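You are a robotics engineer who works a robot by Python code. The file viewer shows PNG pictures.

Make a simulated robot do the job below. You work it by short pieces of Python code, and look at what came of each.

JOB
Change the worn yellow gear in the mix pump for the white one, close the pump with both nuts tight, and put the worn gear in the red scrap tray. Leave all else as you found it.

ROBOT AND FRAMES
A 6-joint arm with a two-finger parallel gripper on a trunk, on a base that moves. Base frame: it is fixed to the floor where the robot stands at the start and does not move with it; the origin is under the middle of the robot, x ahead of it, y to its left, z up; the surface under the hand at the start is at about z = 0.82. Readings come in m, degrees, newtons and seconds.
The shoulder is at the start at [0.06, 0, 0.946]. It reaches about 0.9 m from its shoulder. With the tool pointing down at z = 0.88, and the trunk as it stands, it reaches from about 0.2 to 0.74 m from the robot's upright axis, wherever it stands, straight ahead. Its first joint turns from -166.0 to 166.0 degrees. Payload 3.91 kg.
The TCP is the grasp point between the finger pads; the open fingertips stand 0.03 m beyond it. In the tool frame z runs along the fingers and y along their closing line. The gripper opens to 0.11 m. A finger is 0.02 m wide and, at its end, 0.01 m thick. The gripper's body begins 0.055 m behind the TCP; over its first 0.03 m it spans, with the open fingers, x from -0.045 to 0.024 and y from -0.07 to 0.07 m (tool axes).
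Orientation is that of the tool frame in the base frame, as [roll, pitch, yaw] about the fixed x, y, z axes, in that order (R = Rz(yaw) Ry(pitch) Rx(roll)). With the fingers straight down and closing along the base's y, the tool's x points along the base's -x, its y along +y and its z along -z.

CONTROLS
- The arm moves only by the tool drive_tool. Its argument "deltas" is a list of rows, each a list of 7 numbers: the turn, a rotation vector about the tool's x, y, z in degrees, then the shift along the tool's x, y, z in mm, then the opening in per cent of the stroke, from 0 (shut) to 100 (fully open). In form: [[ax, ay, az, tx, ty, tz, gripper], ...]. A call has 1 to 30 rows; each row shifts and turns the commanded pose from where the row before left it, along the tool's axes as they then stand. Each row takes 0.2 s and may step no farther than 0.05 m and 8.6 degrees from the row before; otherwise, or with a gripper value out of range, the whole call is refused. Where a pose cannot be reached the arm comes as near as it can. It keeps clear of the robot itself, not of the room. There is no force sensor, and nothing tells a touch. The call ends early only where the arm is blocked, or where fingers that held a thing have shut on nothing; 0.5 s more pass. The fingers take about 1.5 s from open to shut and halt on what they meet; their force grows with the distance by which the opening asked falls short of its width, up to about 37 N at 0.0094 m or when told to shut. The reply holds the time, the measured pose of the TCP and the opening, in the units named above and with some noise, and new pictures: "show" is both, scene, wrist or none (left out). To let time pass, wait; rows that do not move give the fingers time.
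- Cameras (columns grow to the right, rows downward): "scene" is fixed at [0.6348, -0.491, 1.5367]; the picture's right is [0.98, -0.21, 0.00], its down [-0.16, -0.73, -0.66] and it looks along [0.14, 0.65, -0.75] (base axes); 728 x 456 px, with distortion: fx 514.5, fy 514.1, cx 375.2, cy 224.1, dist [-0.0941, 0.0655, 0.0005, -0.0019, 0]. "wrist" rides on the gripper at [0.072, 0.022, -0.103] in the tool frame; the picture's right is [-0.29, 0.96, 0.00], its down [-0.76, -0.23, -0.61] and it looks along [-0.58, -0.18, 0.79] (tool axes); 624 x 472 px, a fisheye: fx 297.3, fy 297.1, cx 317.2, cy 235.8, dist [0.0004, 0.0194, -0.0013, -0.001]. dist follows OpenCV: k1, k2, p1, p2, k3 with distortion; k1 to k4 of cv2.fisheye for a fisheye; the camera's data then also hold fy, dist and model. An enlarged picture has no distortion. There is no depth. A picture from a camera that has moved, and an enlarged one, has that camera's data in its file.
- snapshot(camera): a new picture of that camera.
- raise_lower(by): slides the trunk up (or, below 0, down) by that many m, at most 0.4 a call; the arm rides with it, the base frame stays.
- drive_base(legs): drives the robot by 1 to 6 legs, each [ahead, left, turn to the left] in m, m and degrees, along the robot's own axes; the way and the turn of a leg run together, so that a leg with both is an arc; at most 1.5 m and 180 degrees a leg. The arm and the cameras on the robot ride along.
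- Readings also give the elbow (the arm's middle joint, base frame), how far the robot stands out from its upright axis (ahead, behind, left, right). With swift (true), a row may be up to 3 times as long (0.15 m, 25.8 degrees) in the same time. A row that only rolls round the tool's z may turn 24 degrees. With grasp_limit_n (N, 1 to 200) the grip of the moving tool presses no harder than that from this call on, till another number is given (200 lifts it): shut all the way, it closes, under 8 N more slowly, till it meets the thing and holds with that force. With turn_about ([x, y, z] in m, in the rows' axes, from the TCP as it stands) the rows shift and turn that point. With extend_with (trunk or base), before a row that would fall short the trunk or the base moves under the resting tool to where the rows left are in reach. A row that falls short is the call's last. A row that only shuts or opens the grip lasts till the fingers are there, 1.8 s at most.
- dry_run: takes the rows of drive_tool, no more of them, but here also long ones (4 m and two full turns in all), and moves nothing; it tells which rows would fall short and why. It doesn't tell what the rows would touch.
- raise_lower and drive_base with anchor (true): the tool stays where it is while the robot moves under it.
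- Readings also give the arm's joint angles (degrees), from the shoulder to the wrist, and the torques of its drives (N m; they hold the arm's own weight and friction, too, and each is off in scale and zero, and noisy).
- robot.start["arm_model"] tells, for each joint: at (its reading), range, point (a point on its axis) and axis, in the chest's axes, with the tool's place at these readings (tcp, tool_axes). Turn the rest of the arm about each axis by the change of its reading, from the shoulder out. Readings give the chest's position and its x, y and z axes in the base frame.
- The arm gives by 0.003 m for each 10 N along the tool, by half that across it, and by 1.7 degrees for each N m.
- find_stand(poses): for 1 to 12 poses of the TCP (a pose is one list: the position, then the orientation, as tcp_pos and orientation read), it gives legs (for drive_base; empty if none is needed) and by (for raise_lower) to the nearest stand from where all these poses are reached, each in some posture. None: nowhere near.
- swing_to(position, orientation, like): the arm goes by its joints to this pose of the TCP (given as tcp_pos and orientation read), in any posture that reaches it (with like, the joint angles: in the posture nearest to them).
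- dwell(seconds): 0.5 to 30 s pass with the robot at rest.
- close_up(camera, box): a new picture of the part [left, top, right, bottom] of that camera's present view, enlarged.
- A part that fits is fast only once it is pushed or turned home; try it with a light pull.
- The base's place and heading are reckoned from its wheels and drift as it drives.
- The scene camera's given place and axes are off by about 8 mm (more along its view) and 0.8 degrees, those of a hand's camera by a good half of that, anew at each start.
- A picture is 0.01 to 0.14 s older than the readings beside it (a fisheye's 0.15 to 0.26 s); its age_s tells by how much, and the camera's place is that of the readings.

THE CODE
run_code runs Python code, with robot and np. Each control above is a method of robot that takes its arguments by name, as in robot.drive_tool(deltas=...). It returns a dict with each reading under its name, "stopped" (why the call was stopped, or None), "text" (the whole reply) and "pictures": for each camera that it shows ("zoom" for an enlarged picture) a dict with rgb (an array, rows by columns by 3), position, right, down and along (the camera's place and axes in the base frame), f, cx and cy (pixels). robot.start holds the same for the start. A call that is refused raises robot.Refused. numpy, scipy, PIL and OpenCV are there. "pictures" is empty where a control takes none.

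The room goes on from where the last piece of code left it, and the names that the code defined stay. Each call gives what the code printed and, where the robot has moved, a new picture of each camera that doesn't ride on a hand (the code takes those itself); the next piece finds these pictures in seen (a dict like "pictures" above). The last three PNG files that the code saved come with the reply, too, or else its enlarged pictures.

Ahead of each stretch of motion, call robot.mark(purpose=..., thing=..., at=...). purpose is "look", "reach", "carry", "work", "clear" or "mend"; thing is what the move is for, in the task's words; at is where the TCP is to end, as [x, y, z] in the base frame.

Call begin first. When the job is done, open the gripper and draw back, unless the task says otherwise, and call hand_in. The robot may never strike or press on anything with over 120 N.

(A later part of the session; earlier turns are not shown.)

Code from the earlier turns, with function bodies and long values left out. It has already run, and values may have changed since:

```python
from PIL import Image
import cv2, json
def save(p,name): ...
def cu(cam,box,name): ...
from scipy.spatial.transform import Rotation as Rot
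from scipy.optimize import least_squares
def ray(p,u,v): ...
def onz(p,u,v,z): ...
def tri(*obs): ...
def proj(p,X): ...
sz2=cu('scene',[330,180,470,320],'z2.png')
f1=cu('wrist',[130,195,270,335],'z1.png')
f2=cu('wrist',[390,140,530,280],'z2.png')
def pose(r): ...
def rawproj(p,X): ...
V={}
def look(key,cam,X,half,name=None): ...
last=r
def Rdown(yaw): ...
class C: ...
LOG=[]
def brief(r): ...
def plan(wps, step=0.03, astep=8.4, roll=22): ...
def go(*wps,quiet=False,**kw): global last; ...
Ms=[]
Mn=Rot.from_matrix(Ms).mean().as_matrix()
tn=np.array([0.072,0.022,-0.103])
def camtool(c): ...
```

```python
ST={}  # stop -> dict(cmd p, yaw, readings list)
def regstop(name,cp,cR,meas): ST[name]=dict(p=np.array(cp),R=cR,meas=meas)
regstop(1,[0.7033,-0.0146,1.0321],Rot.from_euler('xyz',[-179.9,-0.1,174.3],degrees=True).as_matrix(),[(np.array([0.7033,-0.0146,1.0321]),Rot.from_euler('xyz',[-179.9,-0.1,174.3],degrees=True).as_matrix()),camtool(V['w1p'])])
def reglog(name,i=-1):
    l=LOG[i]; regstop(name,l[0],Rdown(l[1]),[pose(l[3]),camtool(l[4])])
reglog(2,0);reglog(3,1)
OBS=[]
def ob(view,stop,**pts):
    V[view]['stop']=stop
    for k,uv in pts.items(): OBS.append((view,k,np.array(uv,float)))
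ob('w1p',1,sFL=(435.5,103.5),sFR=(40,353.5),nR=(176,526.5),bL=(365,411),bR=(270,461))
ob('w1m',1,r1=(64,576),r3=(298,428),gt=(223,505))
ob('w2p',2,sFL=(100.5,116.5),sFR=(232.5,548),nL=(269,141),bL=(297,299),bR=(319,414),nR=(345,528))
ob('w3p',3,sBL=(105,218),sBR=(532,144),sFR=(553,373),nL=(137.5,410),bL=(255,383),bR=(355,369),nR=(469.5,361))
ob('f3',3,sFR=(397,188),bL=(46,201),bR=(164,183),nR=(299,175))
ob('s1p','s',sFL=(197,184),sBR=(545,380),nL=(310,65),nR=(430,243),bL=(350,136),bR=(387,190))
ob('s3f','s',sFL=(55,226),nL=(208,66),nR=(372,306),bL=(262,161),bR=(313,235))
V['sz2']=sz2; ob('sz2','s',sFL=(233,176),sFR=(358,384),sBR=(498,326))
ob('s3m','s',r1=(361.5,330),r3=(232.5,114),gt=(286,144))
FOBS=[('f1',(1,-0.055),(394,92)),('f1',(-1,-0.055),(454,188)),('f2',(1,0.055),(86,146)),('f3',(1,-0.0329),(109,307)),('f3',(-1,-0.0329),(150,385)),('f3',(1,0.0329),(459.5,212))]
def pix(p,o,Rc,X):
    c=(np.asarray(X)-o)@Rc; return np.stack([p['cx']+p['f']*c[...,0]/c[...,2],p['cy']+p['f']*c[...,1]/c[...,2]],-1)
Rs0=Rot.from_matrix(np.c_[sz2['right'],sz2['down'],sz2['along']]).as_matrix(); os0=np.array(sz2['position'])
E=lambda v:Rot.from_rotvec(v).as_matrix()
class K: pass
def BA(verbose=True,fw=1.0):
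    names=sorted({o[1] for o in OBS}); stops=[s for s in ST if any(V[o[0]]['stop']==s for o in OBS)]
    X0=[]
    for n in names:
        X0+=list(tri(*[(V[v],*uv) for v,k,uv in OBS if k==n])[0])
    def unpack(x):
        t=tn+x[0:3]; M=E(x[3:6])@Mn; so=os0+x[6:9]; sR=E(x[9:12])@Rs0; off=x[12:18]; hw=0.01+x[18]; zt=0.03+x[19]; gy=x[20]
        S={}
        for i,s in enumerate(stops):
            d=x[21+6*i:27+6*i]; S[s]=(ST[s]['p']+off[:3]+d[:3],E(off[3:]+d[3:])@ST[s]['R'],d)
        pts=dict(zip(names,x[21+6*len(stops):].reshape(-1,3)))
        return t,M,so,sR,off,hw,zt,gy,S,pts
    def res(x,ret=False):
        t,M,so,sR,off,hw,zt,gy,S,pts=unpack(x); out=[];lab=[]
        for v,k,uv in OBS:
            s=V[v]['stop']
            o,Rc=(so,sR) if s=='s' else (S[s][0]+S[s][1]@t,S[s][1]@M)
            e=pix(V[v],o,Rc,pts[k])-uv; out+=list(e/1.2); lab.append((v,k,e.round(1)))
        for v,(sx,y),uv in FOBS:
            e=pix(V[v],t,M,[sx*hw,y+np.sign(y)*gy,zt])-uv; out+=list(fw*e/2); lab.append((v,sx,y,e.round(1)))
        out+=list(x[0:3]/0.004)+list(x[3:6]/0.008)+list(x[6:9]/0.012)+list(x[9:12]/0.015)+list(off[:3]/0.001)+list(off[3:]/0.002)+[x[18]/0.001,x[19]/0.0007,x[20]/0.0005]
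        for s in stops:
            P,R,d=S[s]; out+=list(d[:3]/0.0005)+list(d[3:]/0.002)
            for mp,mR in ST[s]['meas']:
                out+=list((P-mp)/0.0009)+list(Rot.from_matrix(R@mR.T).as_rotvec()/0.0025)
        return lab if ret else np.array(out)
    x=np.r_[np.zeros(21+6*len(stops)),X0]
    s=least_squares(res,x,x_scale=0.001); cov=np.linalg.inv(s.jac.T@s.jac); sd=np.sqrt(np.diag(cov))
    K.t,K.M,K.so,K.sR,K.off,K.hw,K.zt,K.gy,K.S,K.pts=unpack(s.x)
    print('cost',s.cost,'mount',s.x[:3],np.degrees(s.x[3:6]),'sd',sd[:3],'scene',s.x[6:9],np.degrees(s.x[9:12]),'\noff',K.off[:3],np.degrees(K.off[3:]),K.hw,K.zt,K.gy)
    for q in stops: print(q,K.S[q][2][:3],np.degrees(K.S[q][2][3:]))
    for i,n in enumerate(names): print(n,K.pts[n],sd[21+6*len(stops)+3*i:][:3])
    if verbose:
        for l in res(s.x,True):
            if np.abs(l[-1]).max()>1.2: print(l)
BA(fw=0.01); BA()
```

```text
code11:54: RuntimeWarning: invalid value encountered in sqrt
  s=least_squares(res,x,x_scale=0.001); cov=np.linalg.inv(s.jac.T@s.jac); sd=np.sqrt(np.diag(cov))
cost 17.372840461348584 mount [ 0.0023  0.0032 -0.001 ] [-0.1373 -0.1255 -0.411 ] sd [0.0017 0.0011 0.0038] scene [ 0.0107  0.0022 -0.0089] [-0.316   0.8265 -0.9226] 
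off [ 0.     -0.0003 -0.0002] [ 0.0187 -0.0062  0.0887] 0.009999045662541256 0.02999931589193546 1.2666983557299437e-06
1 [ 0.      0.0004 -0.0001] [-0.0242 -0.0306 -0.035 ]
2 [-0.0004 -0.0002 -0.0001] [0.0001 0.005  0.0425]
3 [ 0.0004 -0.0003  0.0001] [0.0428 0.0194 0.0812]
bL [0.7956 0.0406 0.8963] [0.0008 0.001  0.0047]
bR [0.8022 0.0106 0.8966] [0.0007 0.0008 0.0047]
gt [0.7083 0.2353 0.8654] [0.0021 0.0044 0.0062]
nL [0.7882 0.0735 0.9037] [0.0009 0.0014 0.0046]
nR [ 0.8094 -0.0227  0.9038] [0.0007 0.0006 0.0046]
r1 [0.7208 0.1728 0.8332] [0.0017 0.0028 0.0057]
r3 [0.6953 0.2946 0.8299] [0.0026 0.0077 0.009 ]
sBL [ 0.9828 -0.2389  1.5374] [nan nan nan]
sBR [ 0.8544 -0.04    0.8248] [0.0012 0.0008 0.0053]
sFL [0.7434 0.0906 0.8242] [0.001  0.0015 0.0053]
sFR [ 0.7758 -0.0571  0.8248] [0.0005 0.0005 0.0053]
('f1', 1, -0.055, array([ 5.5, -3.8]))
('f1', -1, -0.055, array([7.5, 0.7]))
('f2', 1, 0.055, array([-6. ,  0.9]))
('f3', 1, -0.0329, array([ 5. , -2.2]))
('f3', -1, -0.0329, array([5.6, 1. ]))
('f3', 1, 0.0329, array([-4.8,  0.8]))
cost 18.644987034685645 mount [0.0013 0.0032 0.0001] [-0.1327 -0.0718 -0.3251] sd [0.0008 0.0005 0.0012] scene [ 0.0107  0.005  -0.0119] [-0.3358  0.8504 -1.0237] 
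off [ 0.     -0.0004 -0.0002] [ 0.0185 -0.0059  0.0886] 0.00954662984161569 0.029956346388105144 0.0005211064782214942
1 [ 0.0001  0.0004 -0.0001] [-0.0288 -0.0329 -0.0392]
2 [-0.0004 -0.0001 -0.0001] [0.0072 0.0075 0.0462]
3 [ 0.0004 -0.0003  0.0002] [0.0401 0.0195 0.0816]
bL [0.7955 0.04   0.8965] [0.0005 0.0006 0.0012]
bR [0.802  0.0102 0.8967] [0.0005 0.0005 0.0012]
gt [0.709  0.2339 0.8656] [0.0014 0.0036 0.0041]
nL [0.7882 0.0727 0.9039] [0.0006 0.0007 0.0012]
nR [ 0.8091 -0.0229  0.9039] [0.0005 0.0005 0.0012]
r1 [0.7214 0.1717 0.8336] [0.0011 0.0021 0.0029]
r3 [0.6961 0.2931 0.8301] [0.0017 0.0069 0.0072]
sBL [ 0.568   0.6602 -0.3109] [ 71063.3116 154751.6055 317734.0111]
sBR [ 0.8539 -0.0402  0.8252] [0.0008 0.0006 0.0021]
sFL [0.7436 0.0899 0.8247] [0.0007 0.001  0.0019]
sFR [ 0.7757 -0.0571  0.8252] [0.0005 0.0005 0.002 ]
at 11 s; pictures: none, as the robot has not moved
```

```python
OBS=[o for o in OBS if o[1]!='sBL']
BA(False)
def camof(p):
    s=p.get('stop')
    if p.get('cam')=='scene' or s=='s': return K.so,K.sR
    if s in K.S: P,R=K.S[s][:2]
    else: P,R=p['tool']
    return P+R@K.t,R@K.M
def ortho(p,c,half,N=600,grid=0.005,circles=(),cam=None):
    # picture: up = +x, left = +y
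    o,Rc=cam or camof(p); s=(np.arange(N)+0.5-N/2)*2*half/N
    X=np.zeros((N,N,3)); X[...,0]=c[0]-s[:,None]; X[...,1]=c[1]-s[None,:]; X[...,2]=c[2]
    uv=pix(p,o,Rc,X).astype(np.float32); im=cv2.remap(np.asarray(p['rgb']).astype(np.uint8),uv[...,0],uv[...,1],cv2.INTER_CUBIC)
    im=np.ascontiguousarray(im)
    for rr in circles: cv2.circle(im,(N//2*16-8,N//2*16-8),int(rr*N/2/half*16),(255,0,0),1,cv2.LINE_AA,4)
    if grid:
        for i in np.arange(-int(half/grid),int(half/grid)+1):
            for j in np.arange(-int(half/grid),int(half/grid)+1):
                cv2.circle(im,(int(N/2+i*grid*N/2/half),int(N/2+j*grid*N/2/half)),1 if i or j else 2,(255,0,255),-1)
    return im
def gam(im,g=0.5): return (255*(im/255.)**g).astype(np.uint8)
def sv(ims,name): Image.fromarray(np.hstack(ims)).save(name)
sv([gam(ortho(V[v],K.pts['nR'],0.025,400,circles=[0.017])) for v in ('f3','w2p','s3f')],'z1.png')
sv([gam(ortho(V[v],K.pts['nL'],0.025,400,circles=[0.017])) for v in ('w3p','w2p','s1p')],'z2.png')
ctr=(K.pts['nL']+K.pts['nR'])/2
sv([ortho(V[v],[ctr[0],ctr[1],0.882],0.08,450,grid=0.01) for v in ('w3p','w2p','s1p')],'z3.png')
```

```text
cost 18.644987025495073 mount [0.0013 0.0032 0.0001] [-0.1327 -0.0718 -0.3251] sd [0.0008 0.0005 0.0012] scene [ 0.0107  0.005  -0.0119] [-0.3358  0.8504 -1.0237] 
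off [ 0.     -0.0004 -0.0002] [ 0.0185 -0.0059  0.0886] 0.009546629678508712 0.029956346441855096 0.0005211060701591233
1 [ 0.0001  0.0004 -0.0001] [-0.0288 -0.0329 -0.0392]
2 [-0.0004 -0.0001 -0.0001] [0.0072 0.0075 0.0462]
3 [ 0.0004 -0.0003  0.0002] [0.0401 0.0195 0.0816]
bL [0.7955 0.04   0.8965] [0.0005 0.0006 0.0012]
bR [0.802  0.0102 0.8967] [0.0005 0.0005 0.0012]
gt [0.709  0.2339 0.8656] [0.0014 0.0036 0.0041]
nL [0.7882 0.0727 0.9039] [0.0006 0.0007 0.0012]
nR [ 0.8091 -0.0229  0.9039] [0.0005 0.0005 0.0012]
r1 [0.7214 0.1717 0.8336] [0.0011 0.0021 0.0029]
r3 [0.6961 0.2931 0.8301] [0.0017 0.0069 0.0072]
sBR [ 0.8539 -0.0402  0.8252] [0.0008 0.0006 0.0021]
sFL [0.7436 0.0899 0.8247] [0.0007 0.001  0.0019]
sFR [ 0.7757 -0.0571  0.8252] [0.0005 0.0005 0.002 ]
at 11 s; pictures: z1.png, z2.png, z3.png
```

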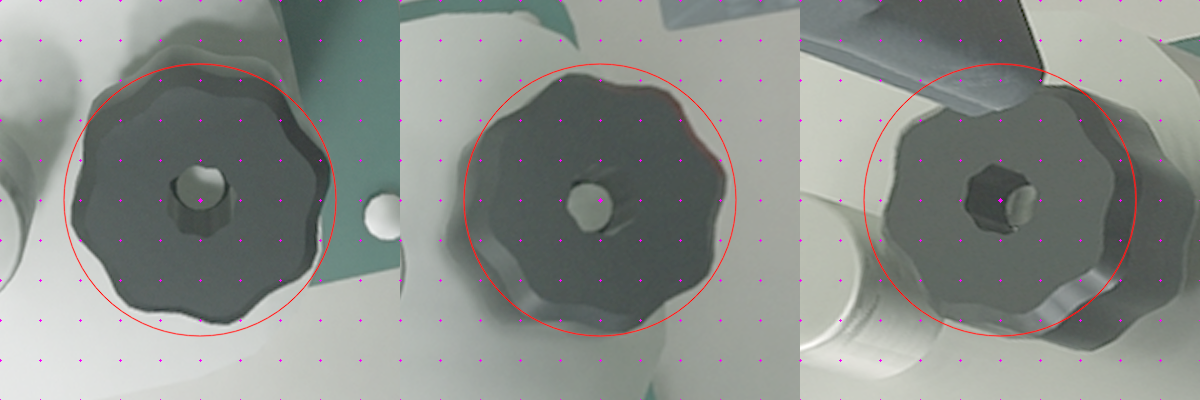

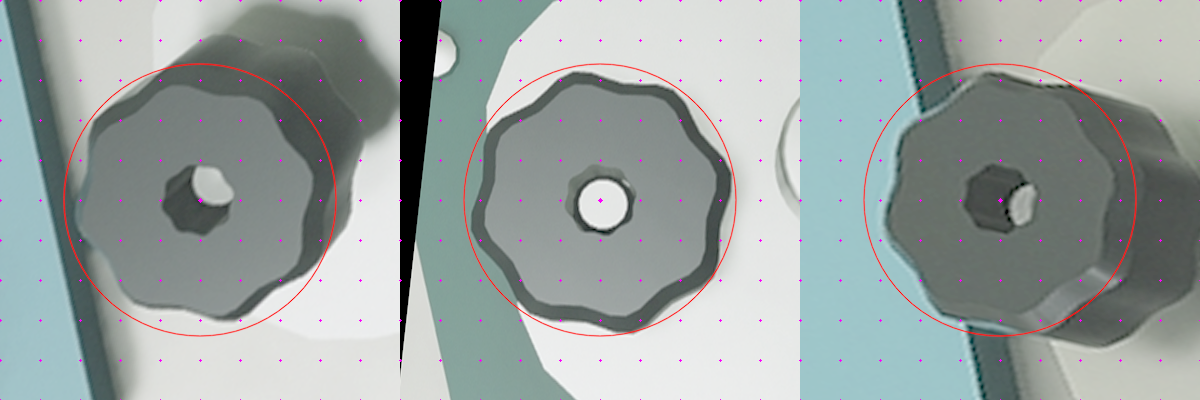

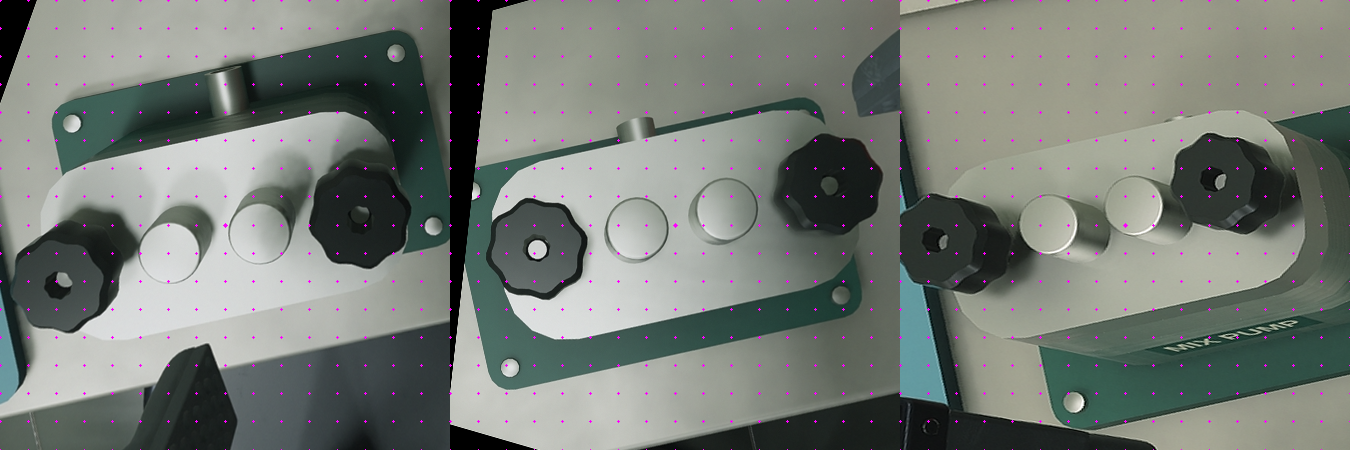

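```python
NR=np.array([0.8089,-0.0224]); 
robot.mark(purpose="reach",thing="right pump nut",at=[*NR,0.9285])
go(dict(p=[*NR,0.945],yaw=34.8,g=42,step=0.015),dict(p=[*NR,0.9285],step=0.008))
reglog(4)
look('w4','wrist',[0.805,-0.01,0.90],0.045,'z1.png')
look('s4','scene',[0.805,-0.01,0.90],0.04,'z2.png')
look('w4p','wrist',[0.80,0.01,0.87],0.085,'z3.png')
```

```text
t 13.1 tcp [0.8095, -0.0225, 0.9284] ori [-179.9, 0.3, 34.7] w 0.0458 j7 142.6 tq [0.98, -19.91, -0.43, -9.86, -0.02, 0.27, -0.06] | cmd [ 0.8089 -0.0224  0.9285] 34.8 stopped None
at 13 s; pictures: scene, z1.png, z2.png, z3.png
```

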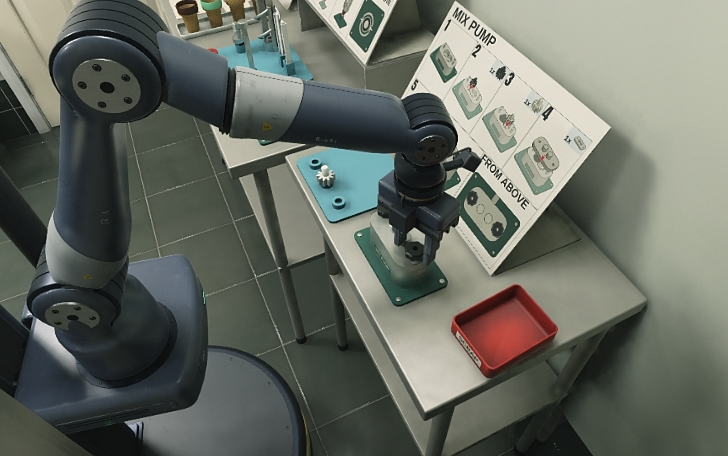

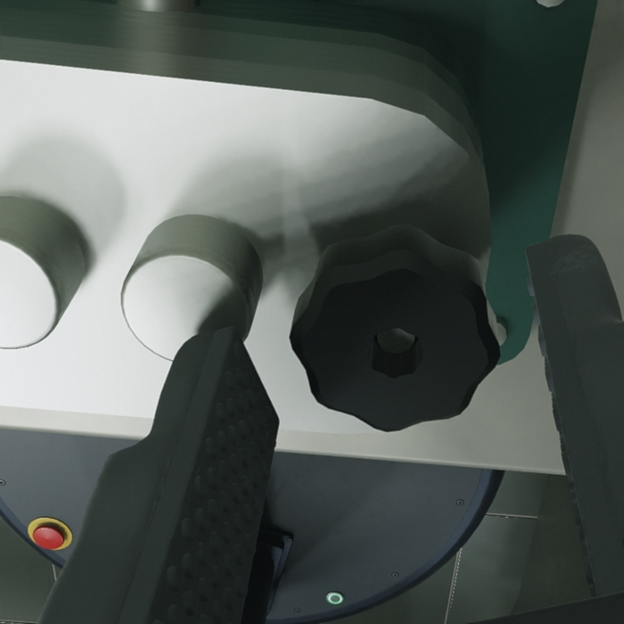

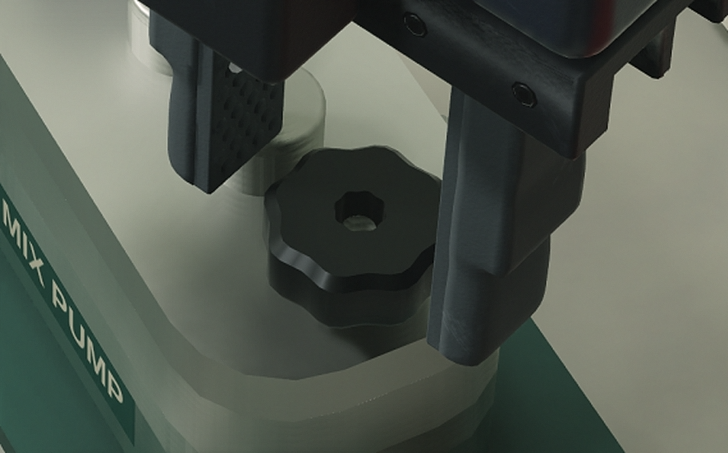

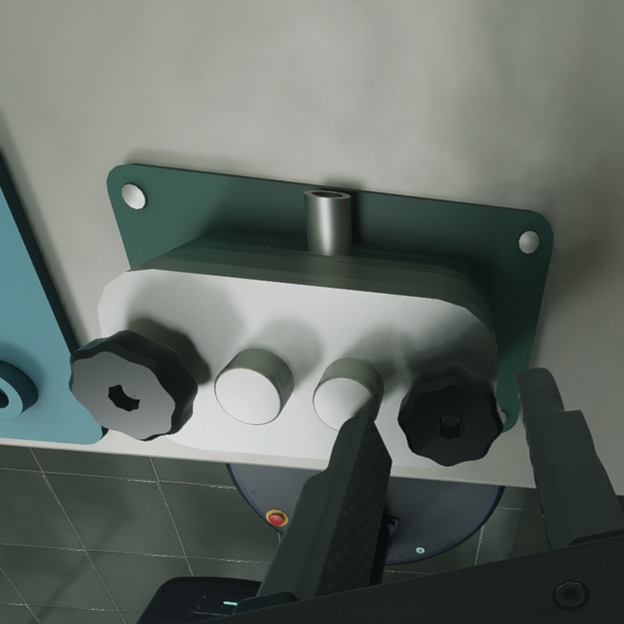

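```python
import inspect
SOBS=[('s4',4,(-1,-0.0229),(208,193.5)),('s4',4,(1,-0.0229),(283,131)),('s4',4,(-1,0.0229),(427,342)),
      ('s3f',3,(-1,-0.0329),(249,120)),('s3f',3,(1,-0.0329),(311,88)),('s2f',2,(-1,0.055),(492,156)),('s2f',2,(1,0.055),(466,125))]
FOBS+=[('w4',(1,-0.0229),(235,326)),('w4',(-1,-0.0229),(279,419)),('w4',(1,0.0229),(526,249))]
ob('w4',4,nR=(396,355),bR=(186,309))
ob('w4p',4,sBL=(133.5,196),sBR=(529,242),nL=(123.5,398),bL=(248.5,396),nR=(450.5,427))
ob('w3p',3,sBL=(105,218))
ob('s4','s',nR=(359.5,211))
def BA(verbose=True,fw=1.0,show=None):
    names=sorted({o[1] for o in OBS}); stops=[s for s in ST if any(V[o[0]]['stop']==s for o in OBS)]
    X0=[]
    for n in names:
        X0+=list(K.pts[n] if n in K.pts else tri(*[(V[v],*uv) for v,k,uv in OBS if k==n])[0])
    def unpack(x):
        t=tn+x[0:3]; M=E(x[3:6])@Mn; so=os0+x[6:9]; sR=E(x[9:12])@Rs0; off=x[12:18]; hw=0.01+x[18]; zt=0.03+x[19]; gy=x[20]
        S={}
        for i,s in enumerate(stops):
            d=x[21+6*i:27+6*i]; S[s]=(ST[s]['p']+off[:3]+d[:3],E(off[3:]+d[3:])@ST[s]['R'],d)
        pts=dict(zip(names,x[21+6*len(stops):].reshape(-1,3)))
        return t,M,so,sR,off,hw,zt,gy,S,pts
    def res(x,ret=False):
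        t,M,so,sR,off,hw,zt,gy,S,pts=unpack(x); out=[];lab=[]
        for v,k,uv in OBS:
            s=V[v]['stop']
            o,Rc=(so,sR) if s=='s' else (S[s][0]+S[s][1]@t,S[s][1]@M)
            e=pix(V[v],o,Rc,pts[k])-uv; out+=list(e/1.2); lab.append((v,k,e.round(1)))
        for v,(sx,y),uv in FOBS:
            e=pix(V[v],t,M,[sx*hw,y+np.sign(y)*gy,zt])-uv; out+=list(fw*e/2); lab.append((v,sx,y,e.round(1)))
        for v,s,(sx,y),uv in SOBS:
            e=pix(V[v],so,sR,S[s][0]+S[s][1]@np.array([sx*hw,y+np.sign(y)*gy,zt]))-uv; out+=list(fw*e/2); lab.append((v,sx,y,e.round(1)))
        out+=list(x[0:3]/0.004)+list(x[3:6]/0.008)+list(x[6:9]/0.012)+list(x[9:12]/0.015)+list(off[:3]/0.001)+list(off[3:]/0.002)+[x[18]/0.001,x[19]/0.0007,x[20]/0.0005]
        for s in stops:
            P,R,d=S[s]; out+=list(d[:3]/0.0005)+list(d[3:]/0.002)
            for mp,mR in ST[s]['meas']:
                out+=list((P-mp)/0.0009)+list(Rot.from_matrix(R@mR.T).as_rotvec()/0.0025)
        return lab if ret else np.array(out)
    x=np.r_[np.zeros(21+6*len(stops)),X0]
    s=least_squares(res,x,x_scale=0.001); cov=np.linalg.inv(s.jac.T@s.jac); sd=np.sqrt(np.diag(cov))
    K.t,K.M,K.so,K.sR,K.off,K.hw,K.zt,K.gy,K.S,K.pts=unpack(s.x)
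    print('cost',s.cost,'mount',s.x[:3],np.degrees(s.x[3:6]),'sd',sd[:3],'scene',s.x[6:9],np.degrees(s.x[9:12]),'\noff',K.off[:3],np.degrees(K.off[3:]),K.hw,K.zt,K.gy)
    for q in stops: print(q,K.S[q][0],K.S[q][2][:3],np.degrees(K.S[q][2][3:]))
    for i,n in enumerate(names):
        if show is None or n in show: print(n,K.pts[n],sd[21+6*len(stops)+3*i:][:3])
    if verbose:
        for l in res(s.x,True):
            if np.abs(l[-1]).max()>1.5: print(l)
BA()
P,R,_=K.S[4]; print('nut in tool',R.T@(K.pts['nR']-P),'boss',R.T@(K.pts['bR']-P))
```

```text
cost 31.210239477625308 mount [ 0.0022  0.0033 -0.0012] [-0.1478 -0.1244 -0.3811] sd [0.0005 0.0004 0.0009] scene [ 0.0109  0.0046 -0.0091] [-0.4107  0.8646 -1.0082] 
off [ 0.0001 -0.0004 -0.0002] [-0.0027  0.0328  0.0501] 0.009620024509444592 0.030007738531651076 0.000991780303378046
1 [ 0.7036 -0.0146  1.0318] [ 0.0002  0.0003 -0.    ] [-0.027  -0.0724 -0.015 ]
2 [ 0.7548 -0.0187  1.0076] [-0.0003 -0.0003 -0.0002] [ 0.0177 -0.0125  0.0567]
3 [ 0.8035 -0.0225  0.9849] [ 0.0004 -0.0001  0.0002] [ 0.0474 -0.0118  0.0936]
4 [ 0.8088 -0.0227  0.9284] [-0.0002  0.      0.0001] [-0.0408  0.1295 -0.0852]
bL [0.7959 0.0405 0.8966] [0.0004 0.0005 0.0009]
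bR [0.8025 0.0106 0.8968] [0.0004 0.0004 0.0009]
gt [0.7092 0.2365 0.864 ] [0.0012 0.0031 0.0036]
nL [0.7886 0.0733 0.904 ] [0.0004 0.0006 0.0009]
nR [ 0.8096 -0.0227  0.9043] [0.0004 0.0004 0.0008]
r1 [0.7215 0.1731 0.8327] [0.001  0.0018 0.0025]
r3 [0.6963 0.297  0.8273] [0.0015 0.0058 0.0061]
sBL [0.8229 0.1068 0.8265] [0.0023 0.0044 0.0086]
sBR [ 0.8545 -0.04    0.8251] [0.0006 0.0005 0.0013]
sFL [0.7438 0.0905 0.8245] [0.0006 0.0007 0.0013]
sFR [ 0.776  -0.0571  0.8253] [0.0004 0.0004 0.0012]
('s4', 1, -0.0229, array([-2.2, -2. ]))
('s3f', -1, -0.0329, array([2. , 0.6]))
('s3f', 1, -0.0329, array([0.1, 2. ]))
('s2f', -1, 0.055, array([-1.7,  1.6]))
('s2f', 1, 0.055, array([ 0. , -4.2]))
nut in tool [0.0007 0.0005 0.024 ] boss [ 0.0139 -0.0309  0.0316]
at 13 s; pictures: none, as the robot has not moved
```

```python
NR=np.array([0.8095,-0.0224]); NL=np.array([0.7885,0.0736])
robot.mark(purpose="work",thing="right pump nut (unscrew)",at=[*NR,0.929])
go(dict(p=[*NR,0.9283],g=36),dict(g=0))
go(dict(yaw=124.8,astep=15))
reglog(5)
look('w5','wrist',[0.808,-0.02,0.90],0.035,'z1.png')
look('s5','scene',[0.805,-0.01,0.90],0.04,'z2.png')
look('w5p','wrist',[0.80,0.01,0.87],0.085,'z3.png')
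```

```text
t 14.1 tcp [0.8093, -0.023, 0.9288] ori [-180.0, 0.0, 34.7] w 0.0292 j7 142.6 tq [0.88, -19.35, -1.27, -9.79, 0.14, -0.32, -0.24] | cmd [ 0.8095 -0.0224  0.9283] 34.8 stopped None
t 15.9 tcp [0.8095, -0.0231, 0.9291] ori [180.0, 0.2, 124.9] w 0.0292 j7 52.5 tq [0.08, -17.86, 0.2, -9.25, 0.21, 0.54, -0.32] | cmd [ 0.8095 -0.0224  0.9283] 124.8 stopped None
at 16 s; pictures: scene, z1.png, z2.png, z3.png
```

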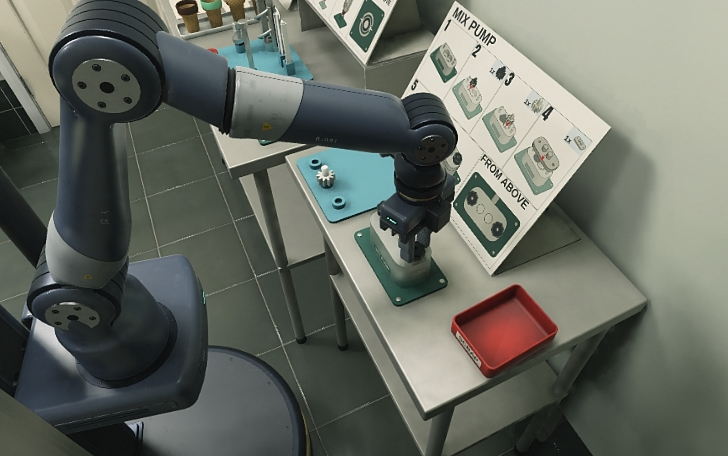

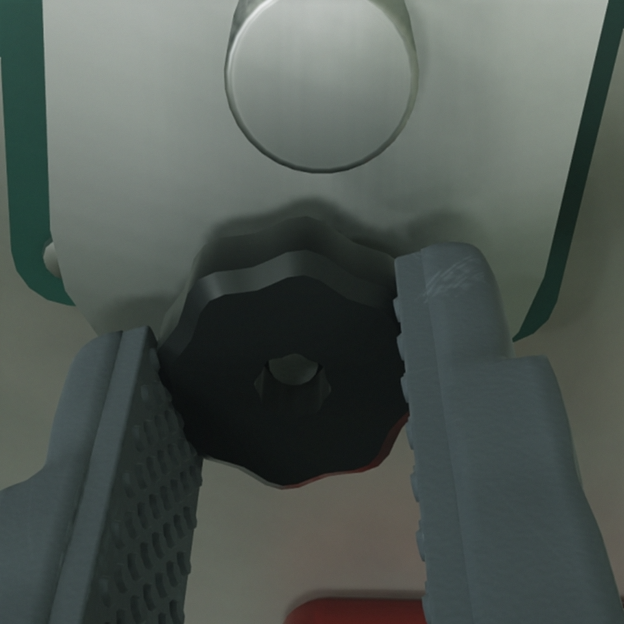

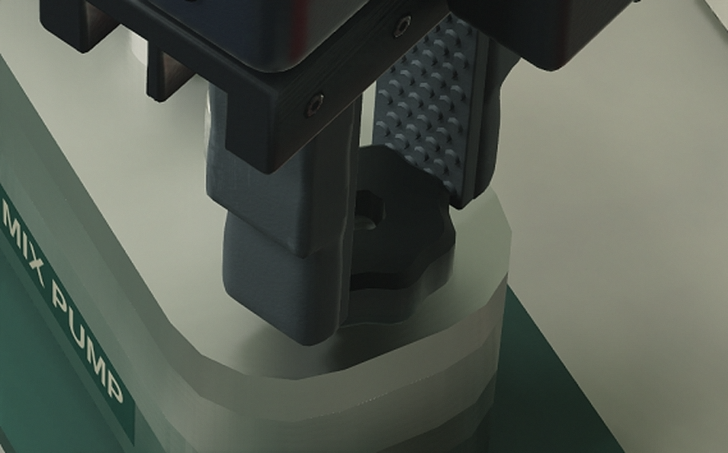

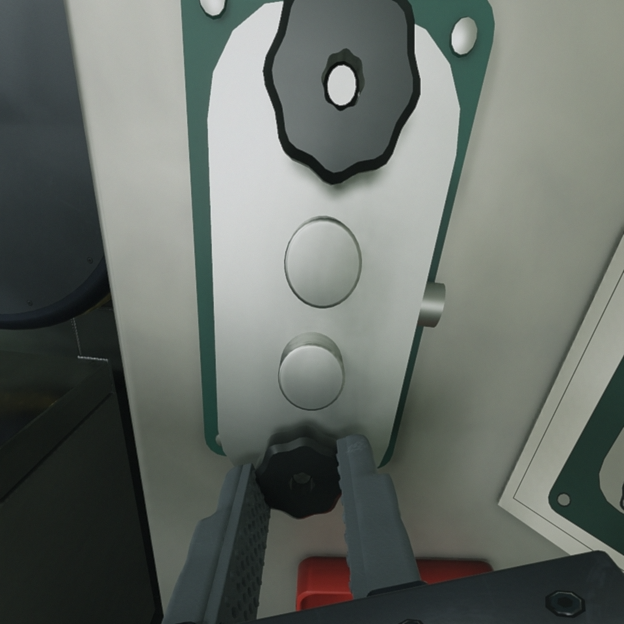

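```python
def shift(a,b,box,m=25):
    A=cv2.cvtColor(gam(np.asarray(a['rgb'])),cv2.COLOR_RGB2GRAY).astype(np.float32);B=cv2.cvtColor(gam(np.asarray(b['rgb'])),cv2.COLOR_RGB2GRAY).astype(np.float32)
    l,t,r_,bo=box; T=A[t:bo,l:r_]; S=B[t-m:bo+m,l-m:r_+m]; c=cv2.matchTemplate(S,T,cv2.TM_CCOEFF_NORMED); y,x=np.unravel_index(c.argmax(),c.shape)
    def sub(a,b,c_): return 0.5*(a-c_)/(a-2*b+c_)
    return x-m+sub(*c[y,x-1:x+2]),y-m+sub(*c[y-1:y+2,x]),c.max()
print(shift(V['s4'],V['s5'],(356,255,420,335)))
print('px per mm z',pix(V['s4'],K.so,K.sR,K.pts['nR']+[0,0,0.001])-pix(V['s4'],K.so,K.sR,K.pts['nR']))
sv([cv2.resize(gam(np.asarray(V[v]['rgb'])[120:380,240:500]),None,fx=2.3,fy=2.3,interpolation=cv2.INTER_CUBIC) for v in('s4','s5')],'z1.png')
```

```text
(np.float64(-4.857335299253464), np.float64(-1.1896451264619827), np.float32(0.69210094))
px per mm z [ 0.2676 -3.6407]
at 16 s; pictures: z1.png
```

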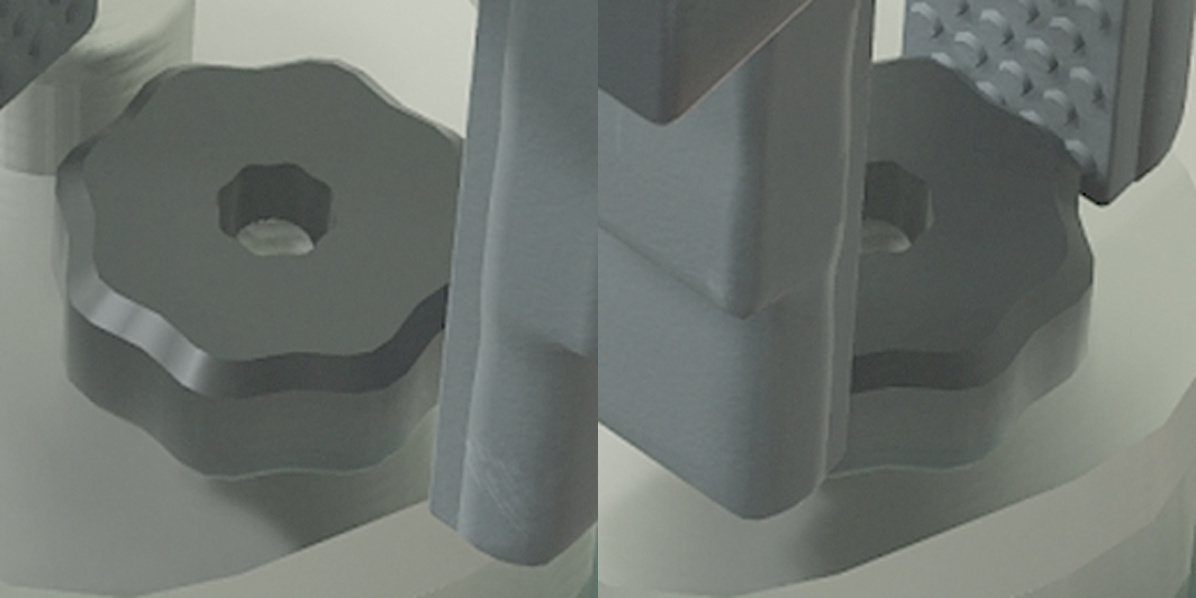

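```python
try:
    go(dict(p=[*NR,0.9300],yaw=345,astep=22.1))
except robot.Refused as e:
    print('refused',e); go(dict(p=[*NR,0.9300],yaw=345,astep=22.1),swift=True)
reglog(6)
look('w6','wrist',[0.808,-0.02,0.90],0.035,'z1.png')
look('s6','scene',[0.805,-0.01,0.90],0.04,'z2.png')
look('w6p','wrist',[0.80,0.01,0.87],0.085,'z3.png')
```

```text
t 18.4 tcp [0.8081, -0.0228, 0.93] ori [-179.9, 0.1, -14.6] w 0.0292 j7 -168.1 tq [-0.32, -22.05, -1.01, -12.57, 0.23, -0.34, -0.24] | cmd [ 0.8095 -0.0224  0.93  ] 345.0 stopped None
at 18 s; pictures: scene, z1.png, z2.png, z3.png
```

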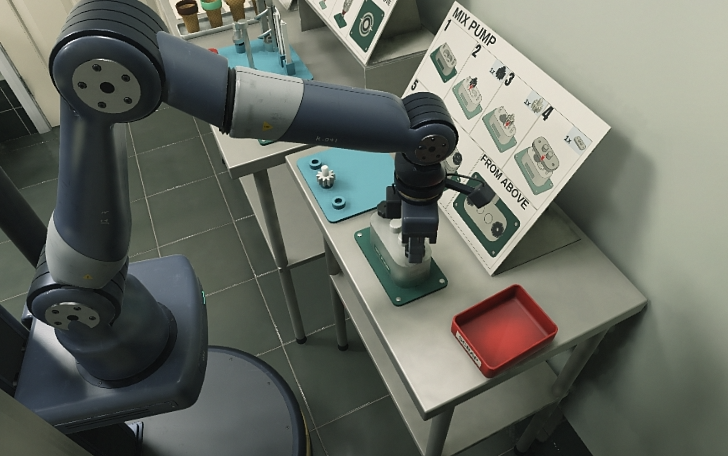

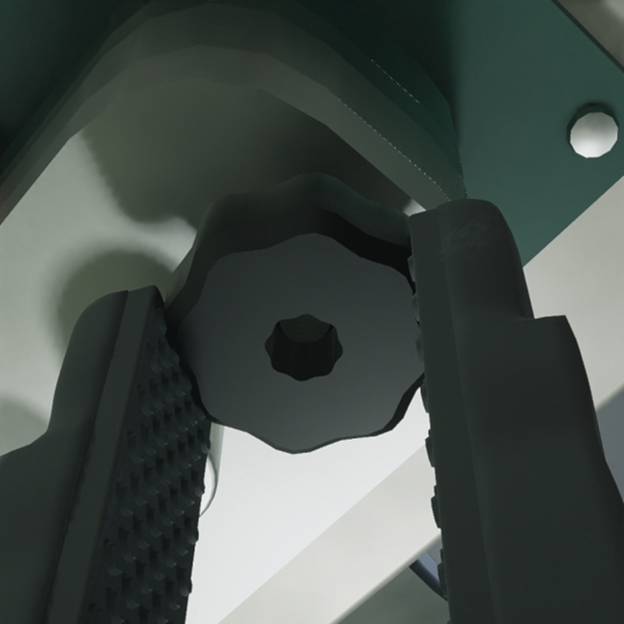

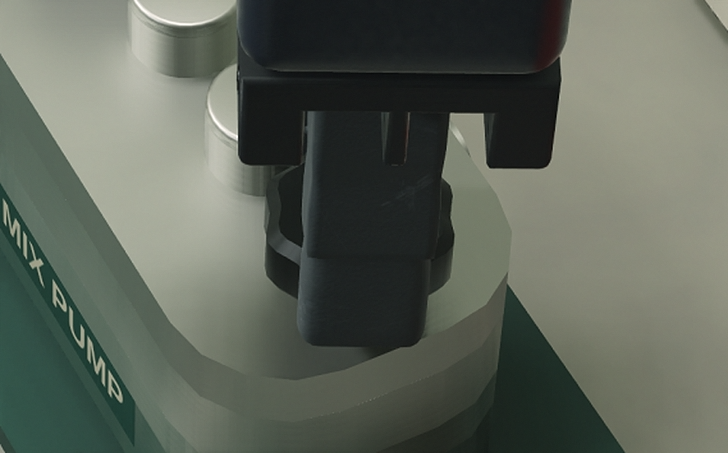

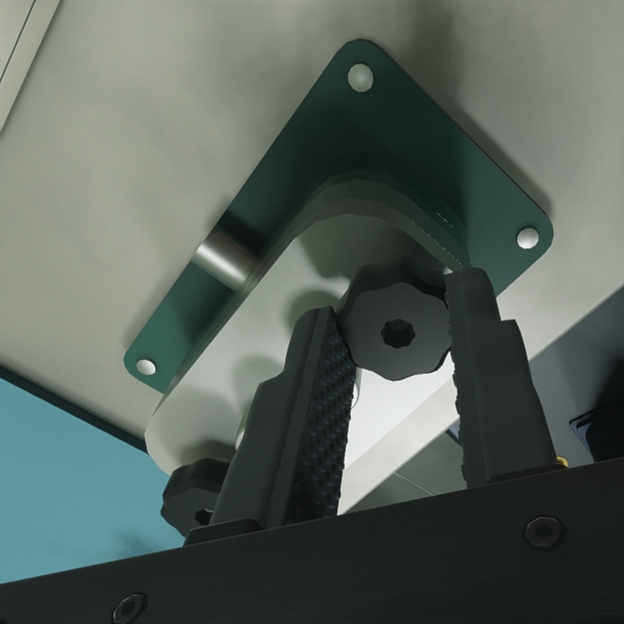

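```python
go(dict(g=38),dict(p=[*NR,0.9290],yaw=30,astep=22.6))
reglog(7)
look('w7','wrist',[0.808,-0.02,0.90],0.035,'z1.png')
look('s7','scene',[0.805,-0.01,0.90],0.04)
sv([cv2.resize(gam(np.asarray(V[v]['rgb'])[120:380,240:500]),None,fx=2.3,fy=2.3,interpolation=cv2.INTER_CUBIC) for v in('s4','s7')],'z2.png')
```

```text
t 22.0 tcp [0.8099, -0.0229, 0.9281] ori [-179.9, 0.0, 29.9] w 0.0419 j7 147.3 tq [0.51, -19.81, -0.72, -10.27, -0.09, 0.18, -0.26] | cmd [ 0.8095 -0.0224  0.929 ] 30.0 stopped None
at 22 s; pictures: scene, z1.png, z2.png
```

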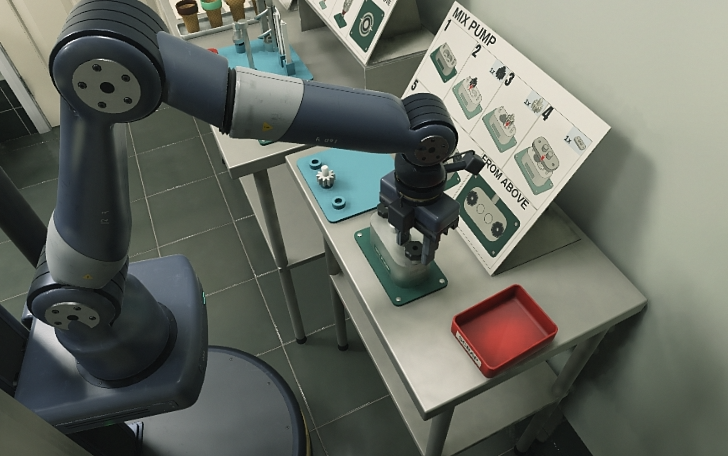

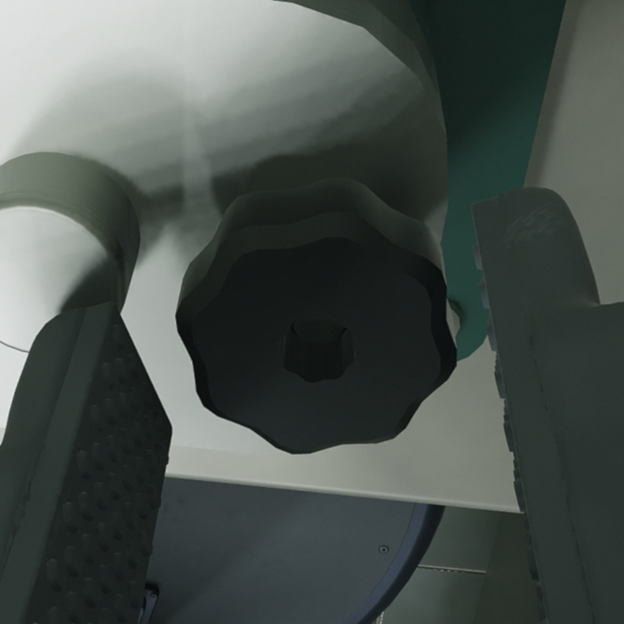

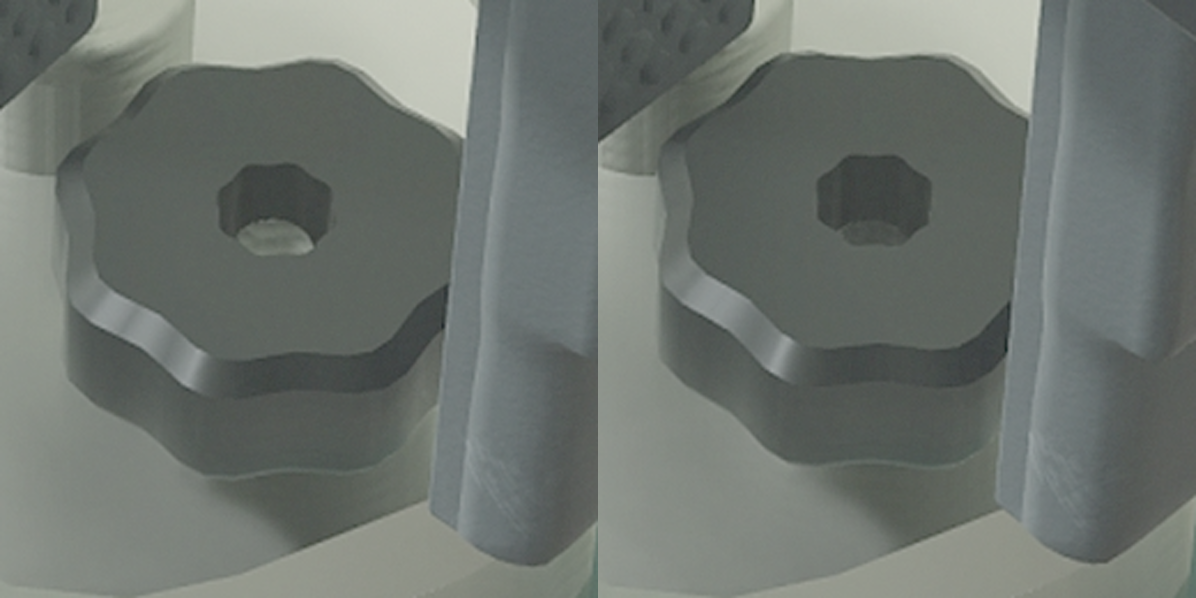

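```python
go(dict(g=0,n=2),dict(p=[*NR,0.9320],yaw=345,astep=22.6))
reglog(8)
look('w8','wrist',[0.808,-0.02,0.90],0.035,'z1.png')
look('s8','scene',[0.805,-0.01,0.90],0.04)
sv([cv2.resize(gam(np.asarray(V[v]['rgb'])[120:380,240:500]),None,fx=2.3,fy=2.3,interpolation=cv2.INTER_CUBIC) for v in('s6','s8')],'z2.png')
print(shift(V['s6'],V['s8'],(260,215,298,300)),shift(V['s6'],V['s8'],(290,300,350,355)))
```

```text
t 26.1 tcp [0.809, -0.0235, 0.9303] ori [-179.9, 0.0, -14.7] w 0.0291 j7 -168.0 tq [0.45, -21.74, -0.5, -14.0, 0.12, -0.5, -0.2] | cmd [ 0.8095 -0.0224  0.932 ] 345.0 stopped None
(np.float64(0.09726329892873764), np.float64(-4.283631920814514), np.float32(0.99314517)) (np.float64(-1.3353451490402222), np.float64(-2.716274678707123), np.float32(0.992674))
at 26 s; pictures: scene, z1.png, z2.png
```

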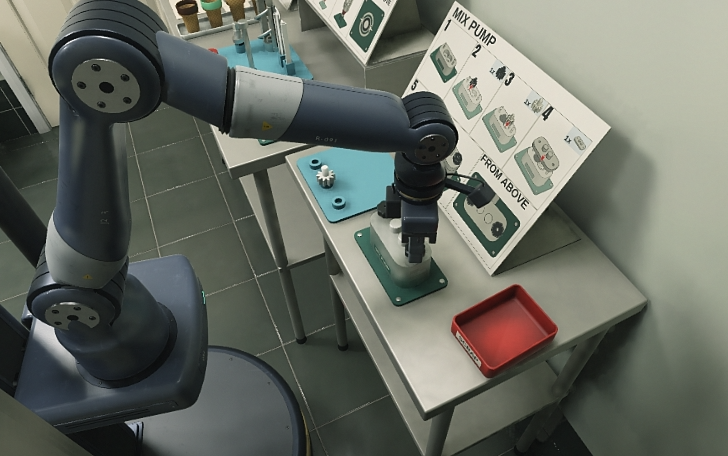

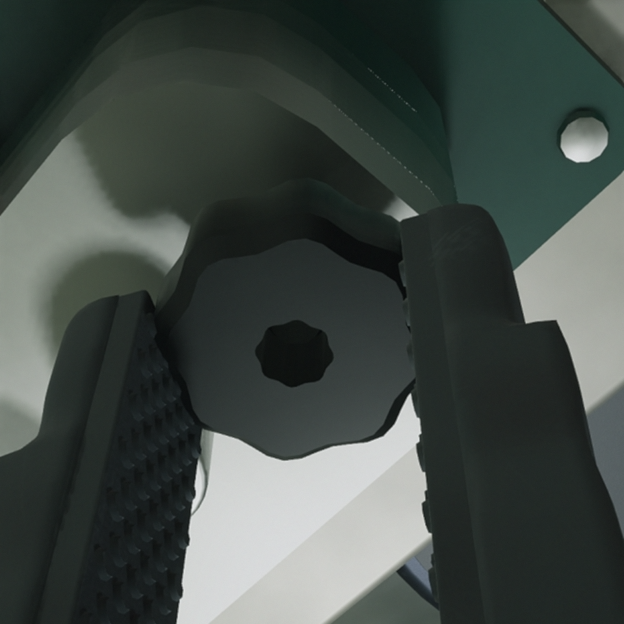

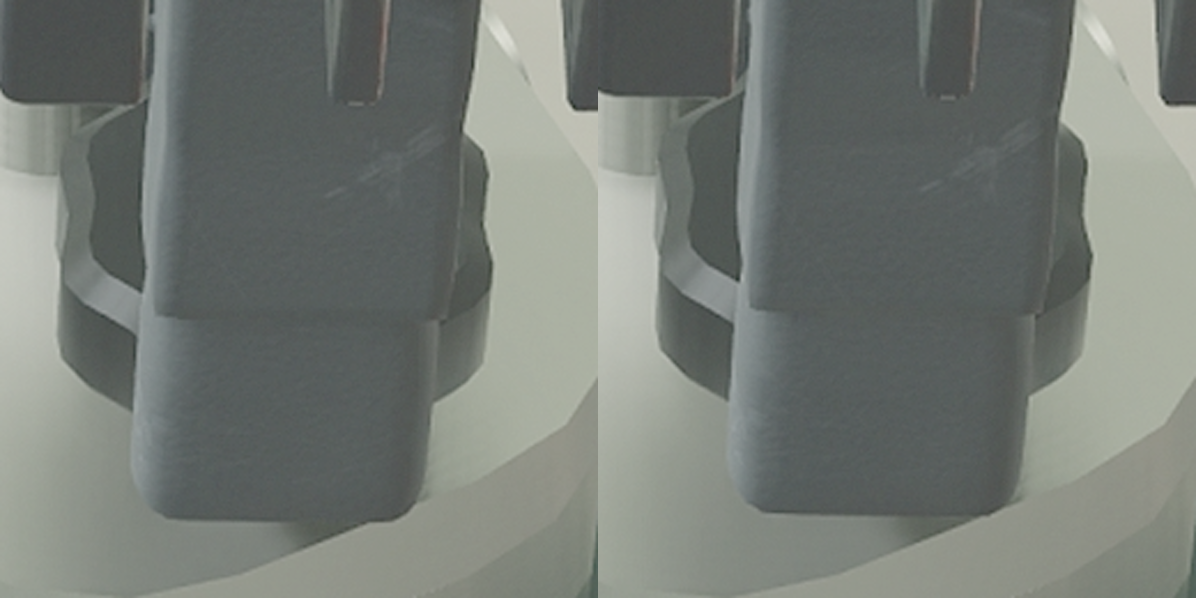

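```python
def stroke_off(N,z0,pull=0.003,y0=30,y1=345):
    go(dict(g=38,n=2),dict(p=[*N,z0],yaw=y0,astep=22.6),dict(g=0,n=2),quiet=True)
    go(dict(p=[*N,z0+pull],yaw=y1,astep=22.6))
stroke_off(NR,0.9292)
look('w9','wrist',[0.808,-0.02,0.90],0.035,'z1.png')
look('s9','scene',[0.805,-0.01,0.90],0.04)
sv([cv2.resize(gam(np.asarray(V[v]['rgb'])[120:380,240:500]),None,fx=2.3,fy=2.3,interpolation=cv2.INTER_CUBIC) for v in('s8','s9')],'z2.png')
print(shift(V['s6'],V['s9'],(260,215,298,300)),shift(V['s6'],V['s9'],(290,300,350,355)))
```

```text
t 34.1 tcp [0.8093, -0.0218, 0.9306] ori [179.9, -0.1, -15.0] w 0.0292 j7 -167.6 tq [0.0, -24.05, -1.03, -12.33, 0.38, 0.14, -0.23] | cmd [ 0.8095 -0.0224  0.9322] 345.0 stopped None
(np.float64(0.13584965467453003), np.float64(-8.244921445846558), np.float32(0.9854226)) (np.float64(-1.9788936544209719), np.float64(-0.9231927171349525), np.float32(0.99299806))
at 34 s; pictures: scene, z1.png, z2.png
```

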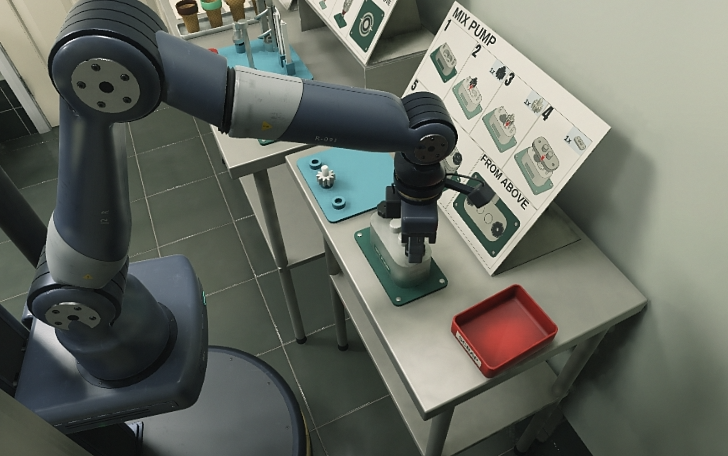

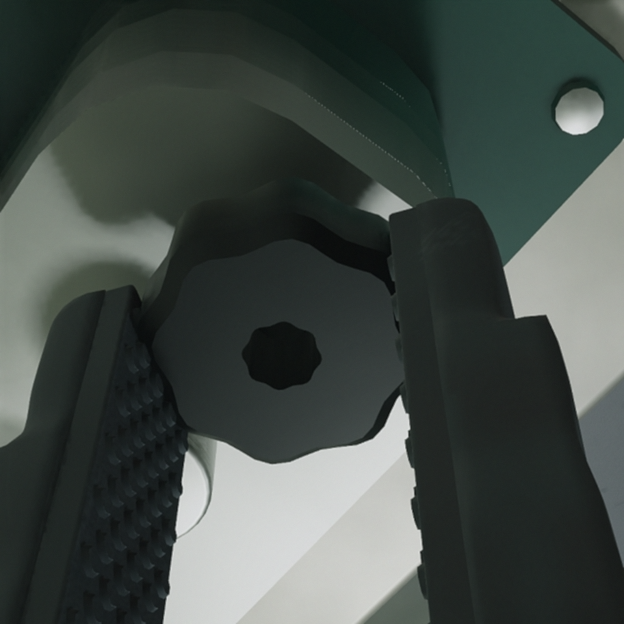

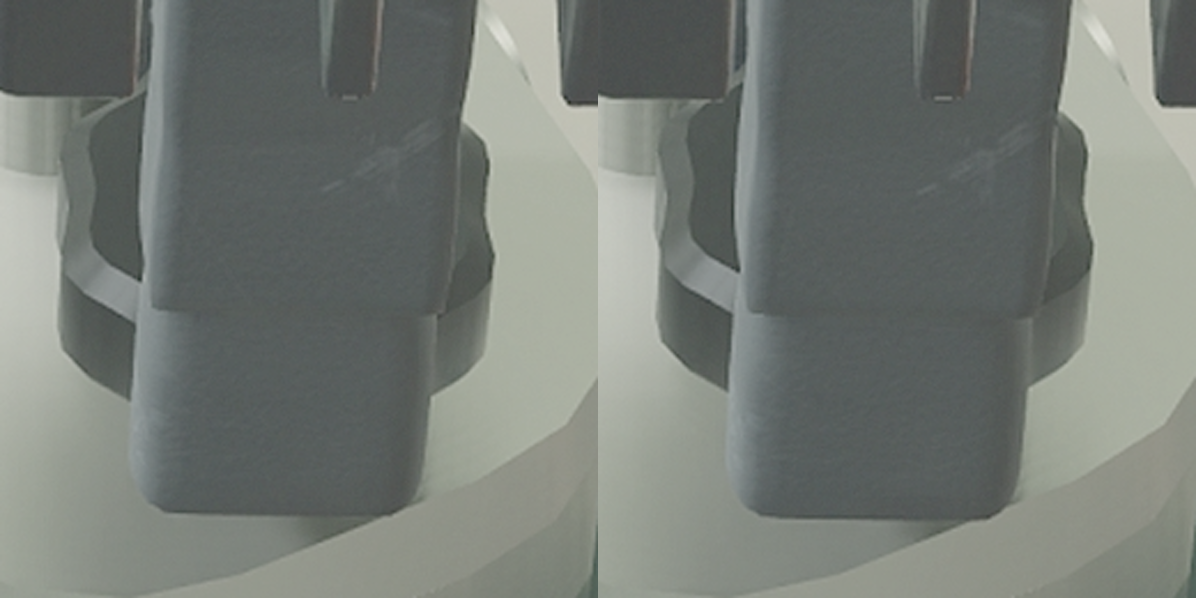

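```python
stroke_off(NR,0.9295)
look('s10','scene',[0.805,-0.01,0.90],0.04)
sv([cv2.resize(gam(np.asarray(V[v]['rgb'])[120:380,240:500]),None,fx=2.3,fy=2.3,interpolation=cv2.INTER_CUBIC) for v in('s9','s10')],'z2.png')
print(shift(V['s6'],V['s10'],(260,215,298,300)),shift(V['s6'],V['s10'],(290,300,350,355)))
```

```text
t 42.2 tcp [0.8109, -0.023, 0.9299] ori [179.9, -0.1, -15.0] w 0.0292 j7 -167.7 tq [-0.86, -24.05, -1.07, -12.96, 0.43, 0.21, -0.26] | cmd [ 0.8095 -0.0224  0.9325] 345.0 stopped None
(np.float64(0.6363299190998077), np.float64(-11.862585812807083), np.float32(0.99024564)) (np.float64(4.035064306110144), np.float64(-0.06884092837572098), np.float32(0.99250245))
at 42 s; pictures: scene, z2.png
```

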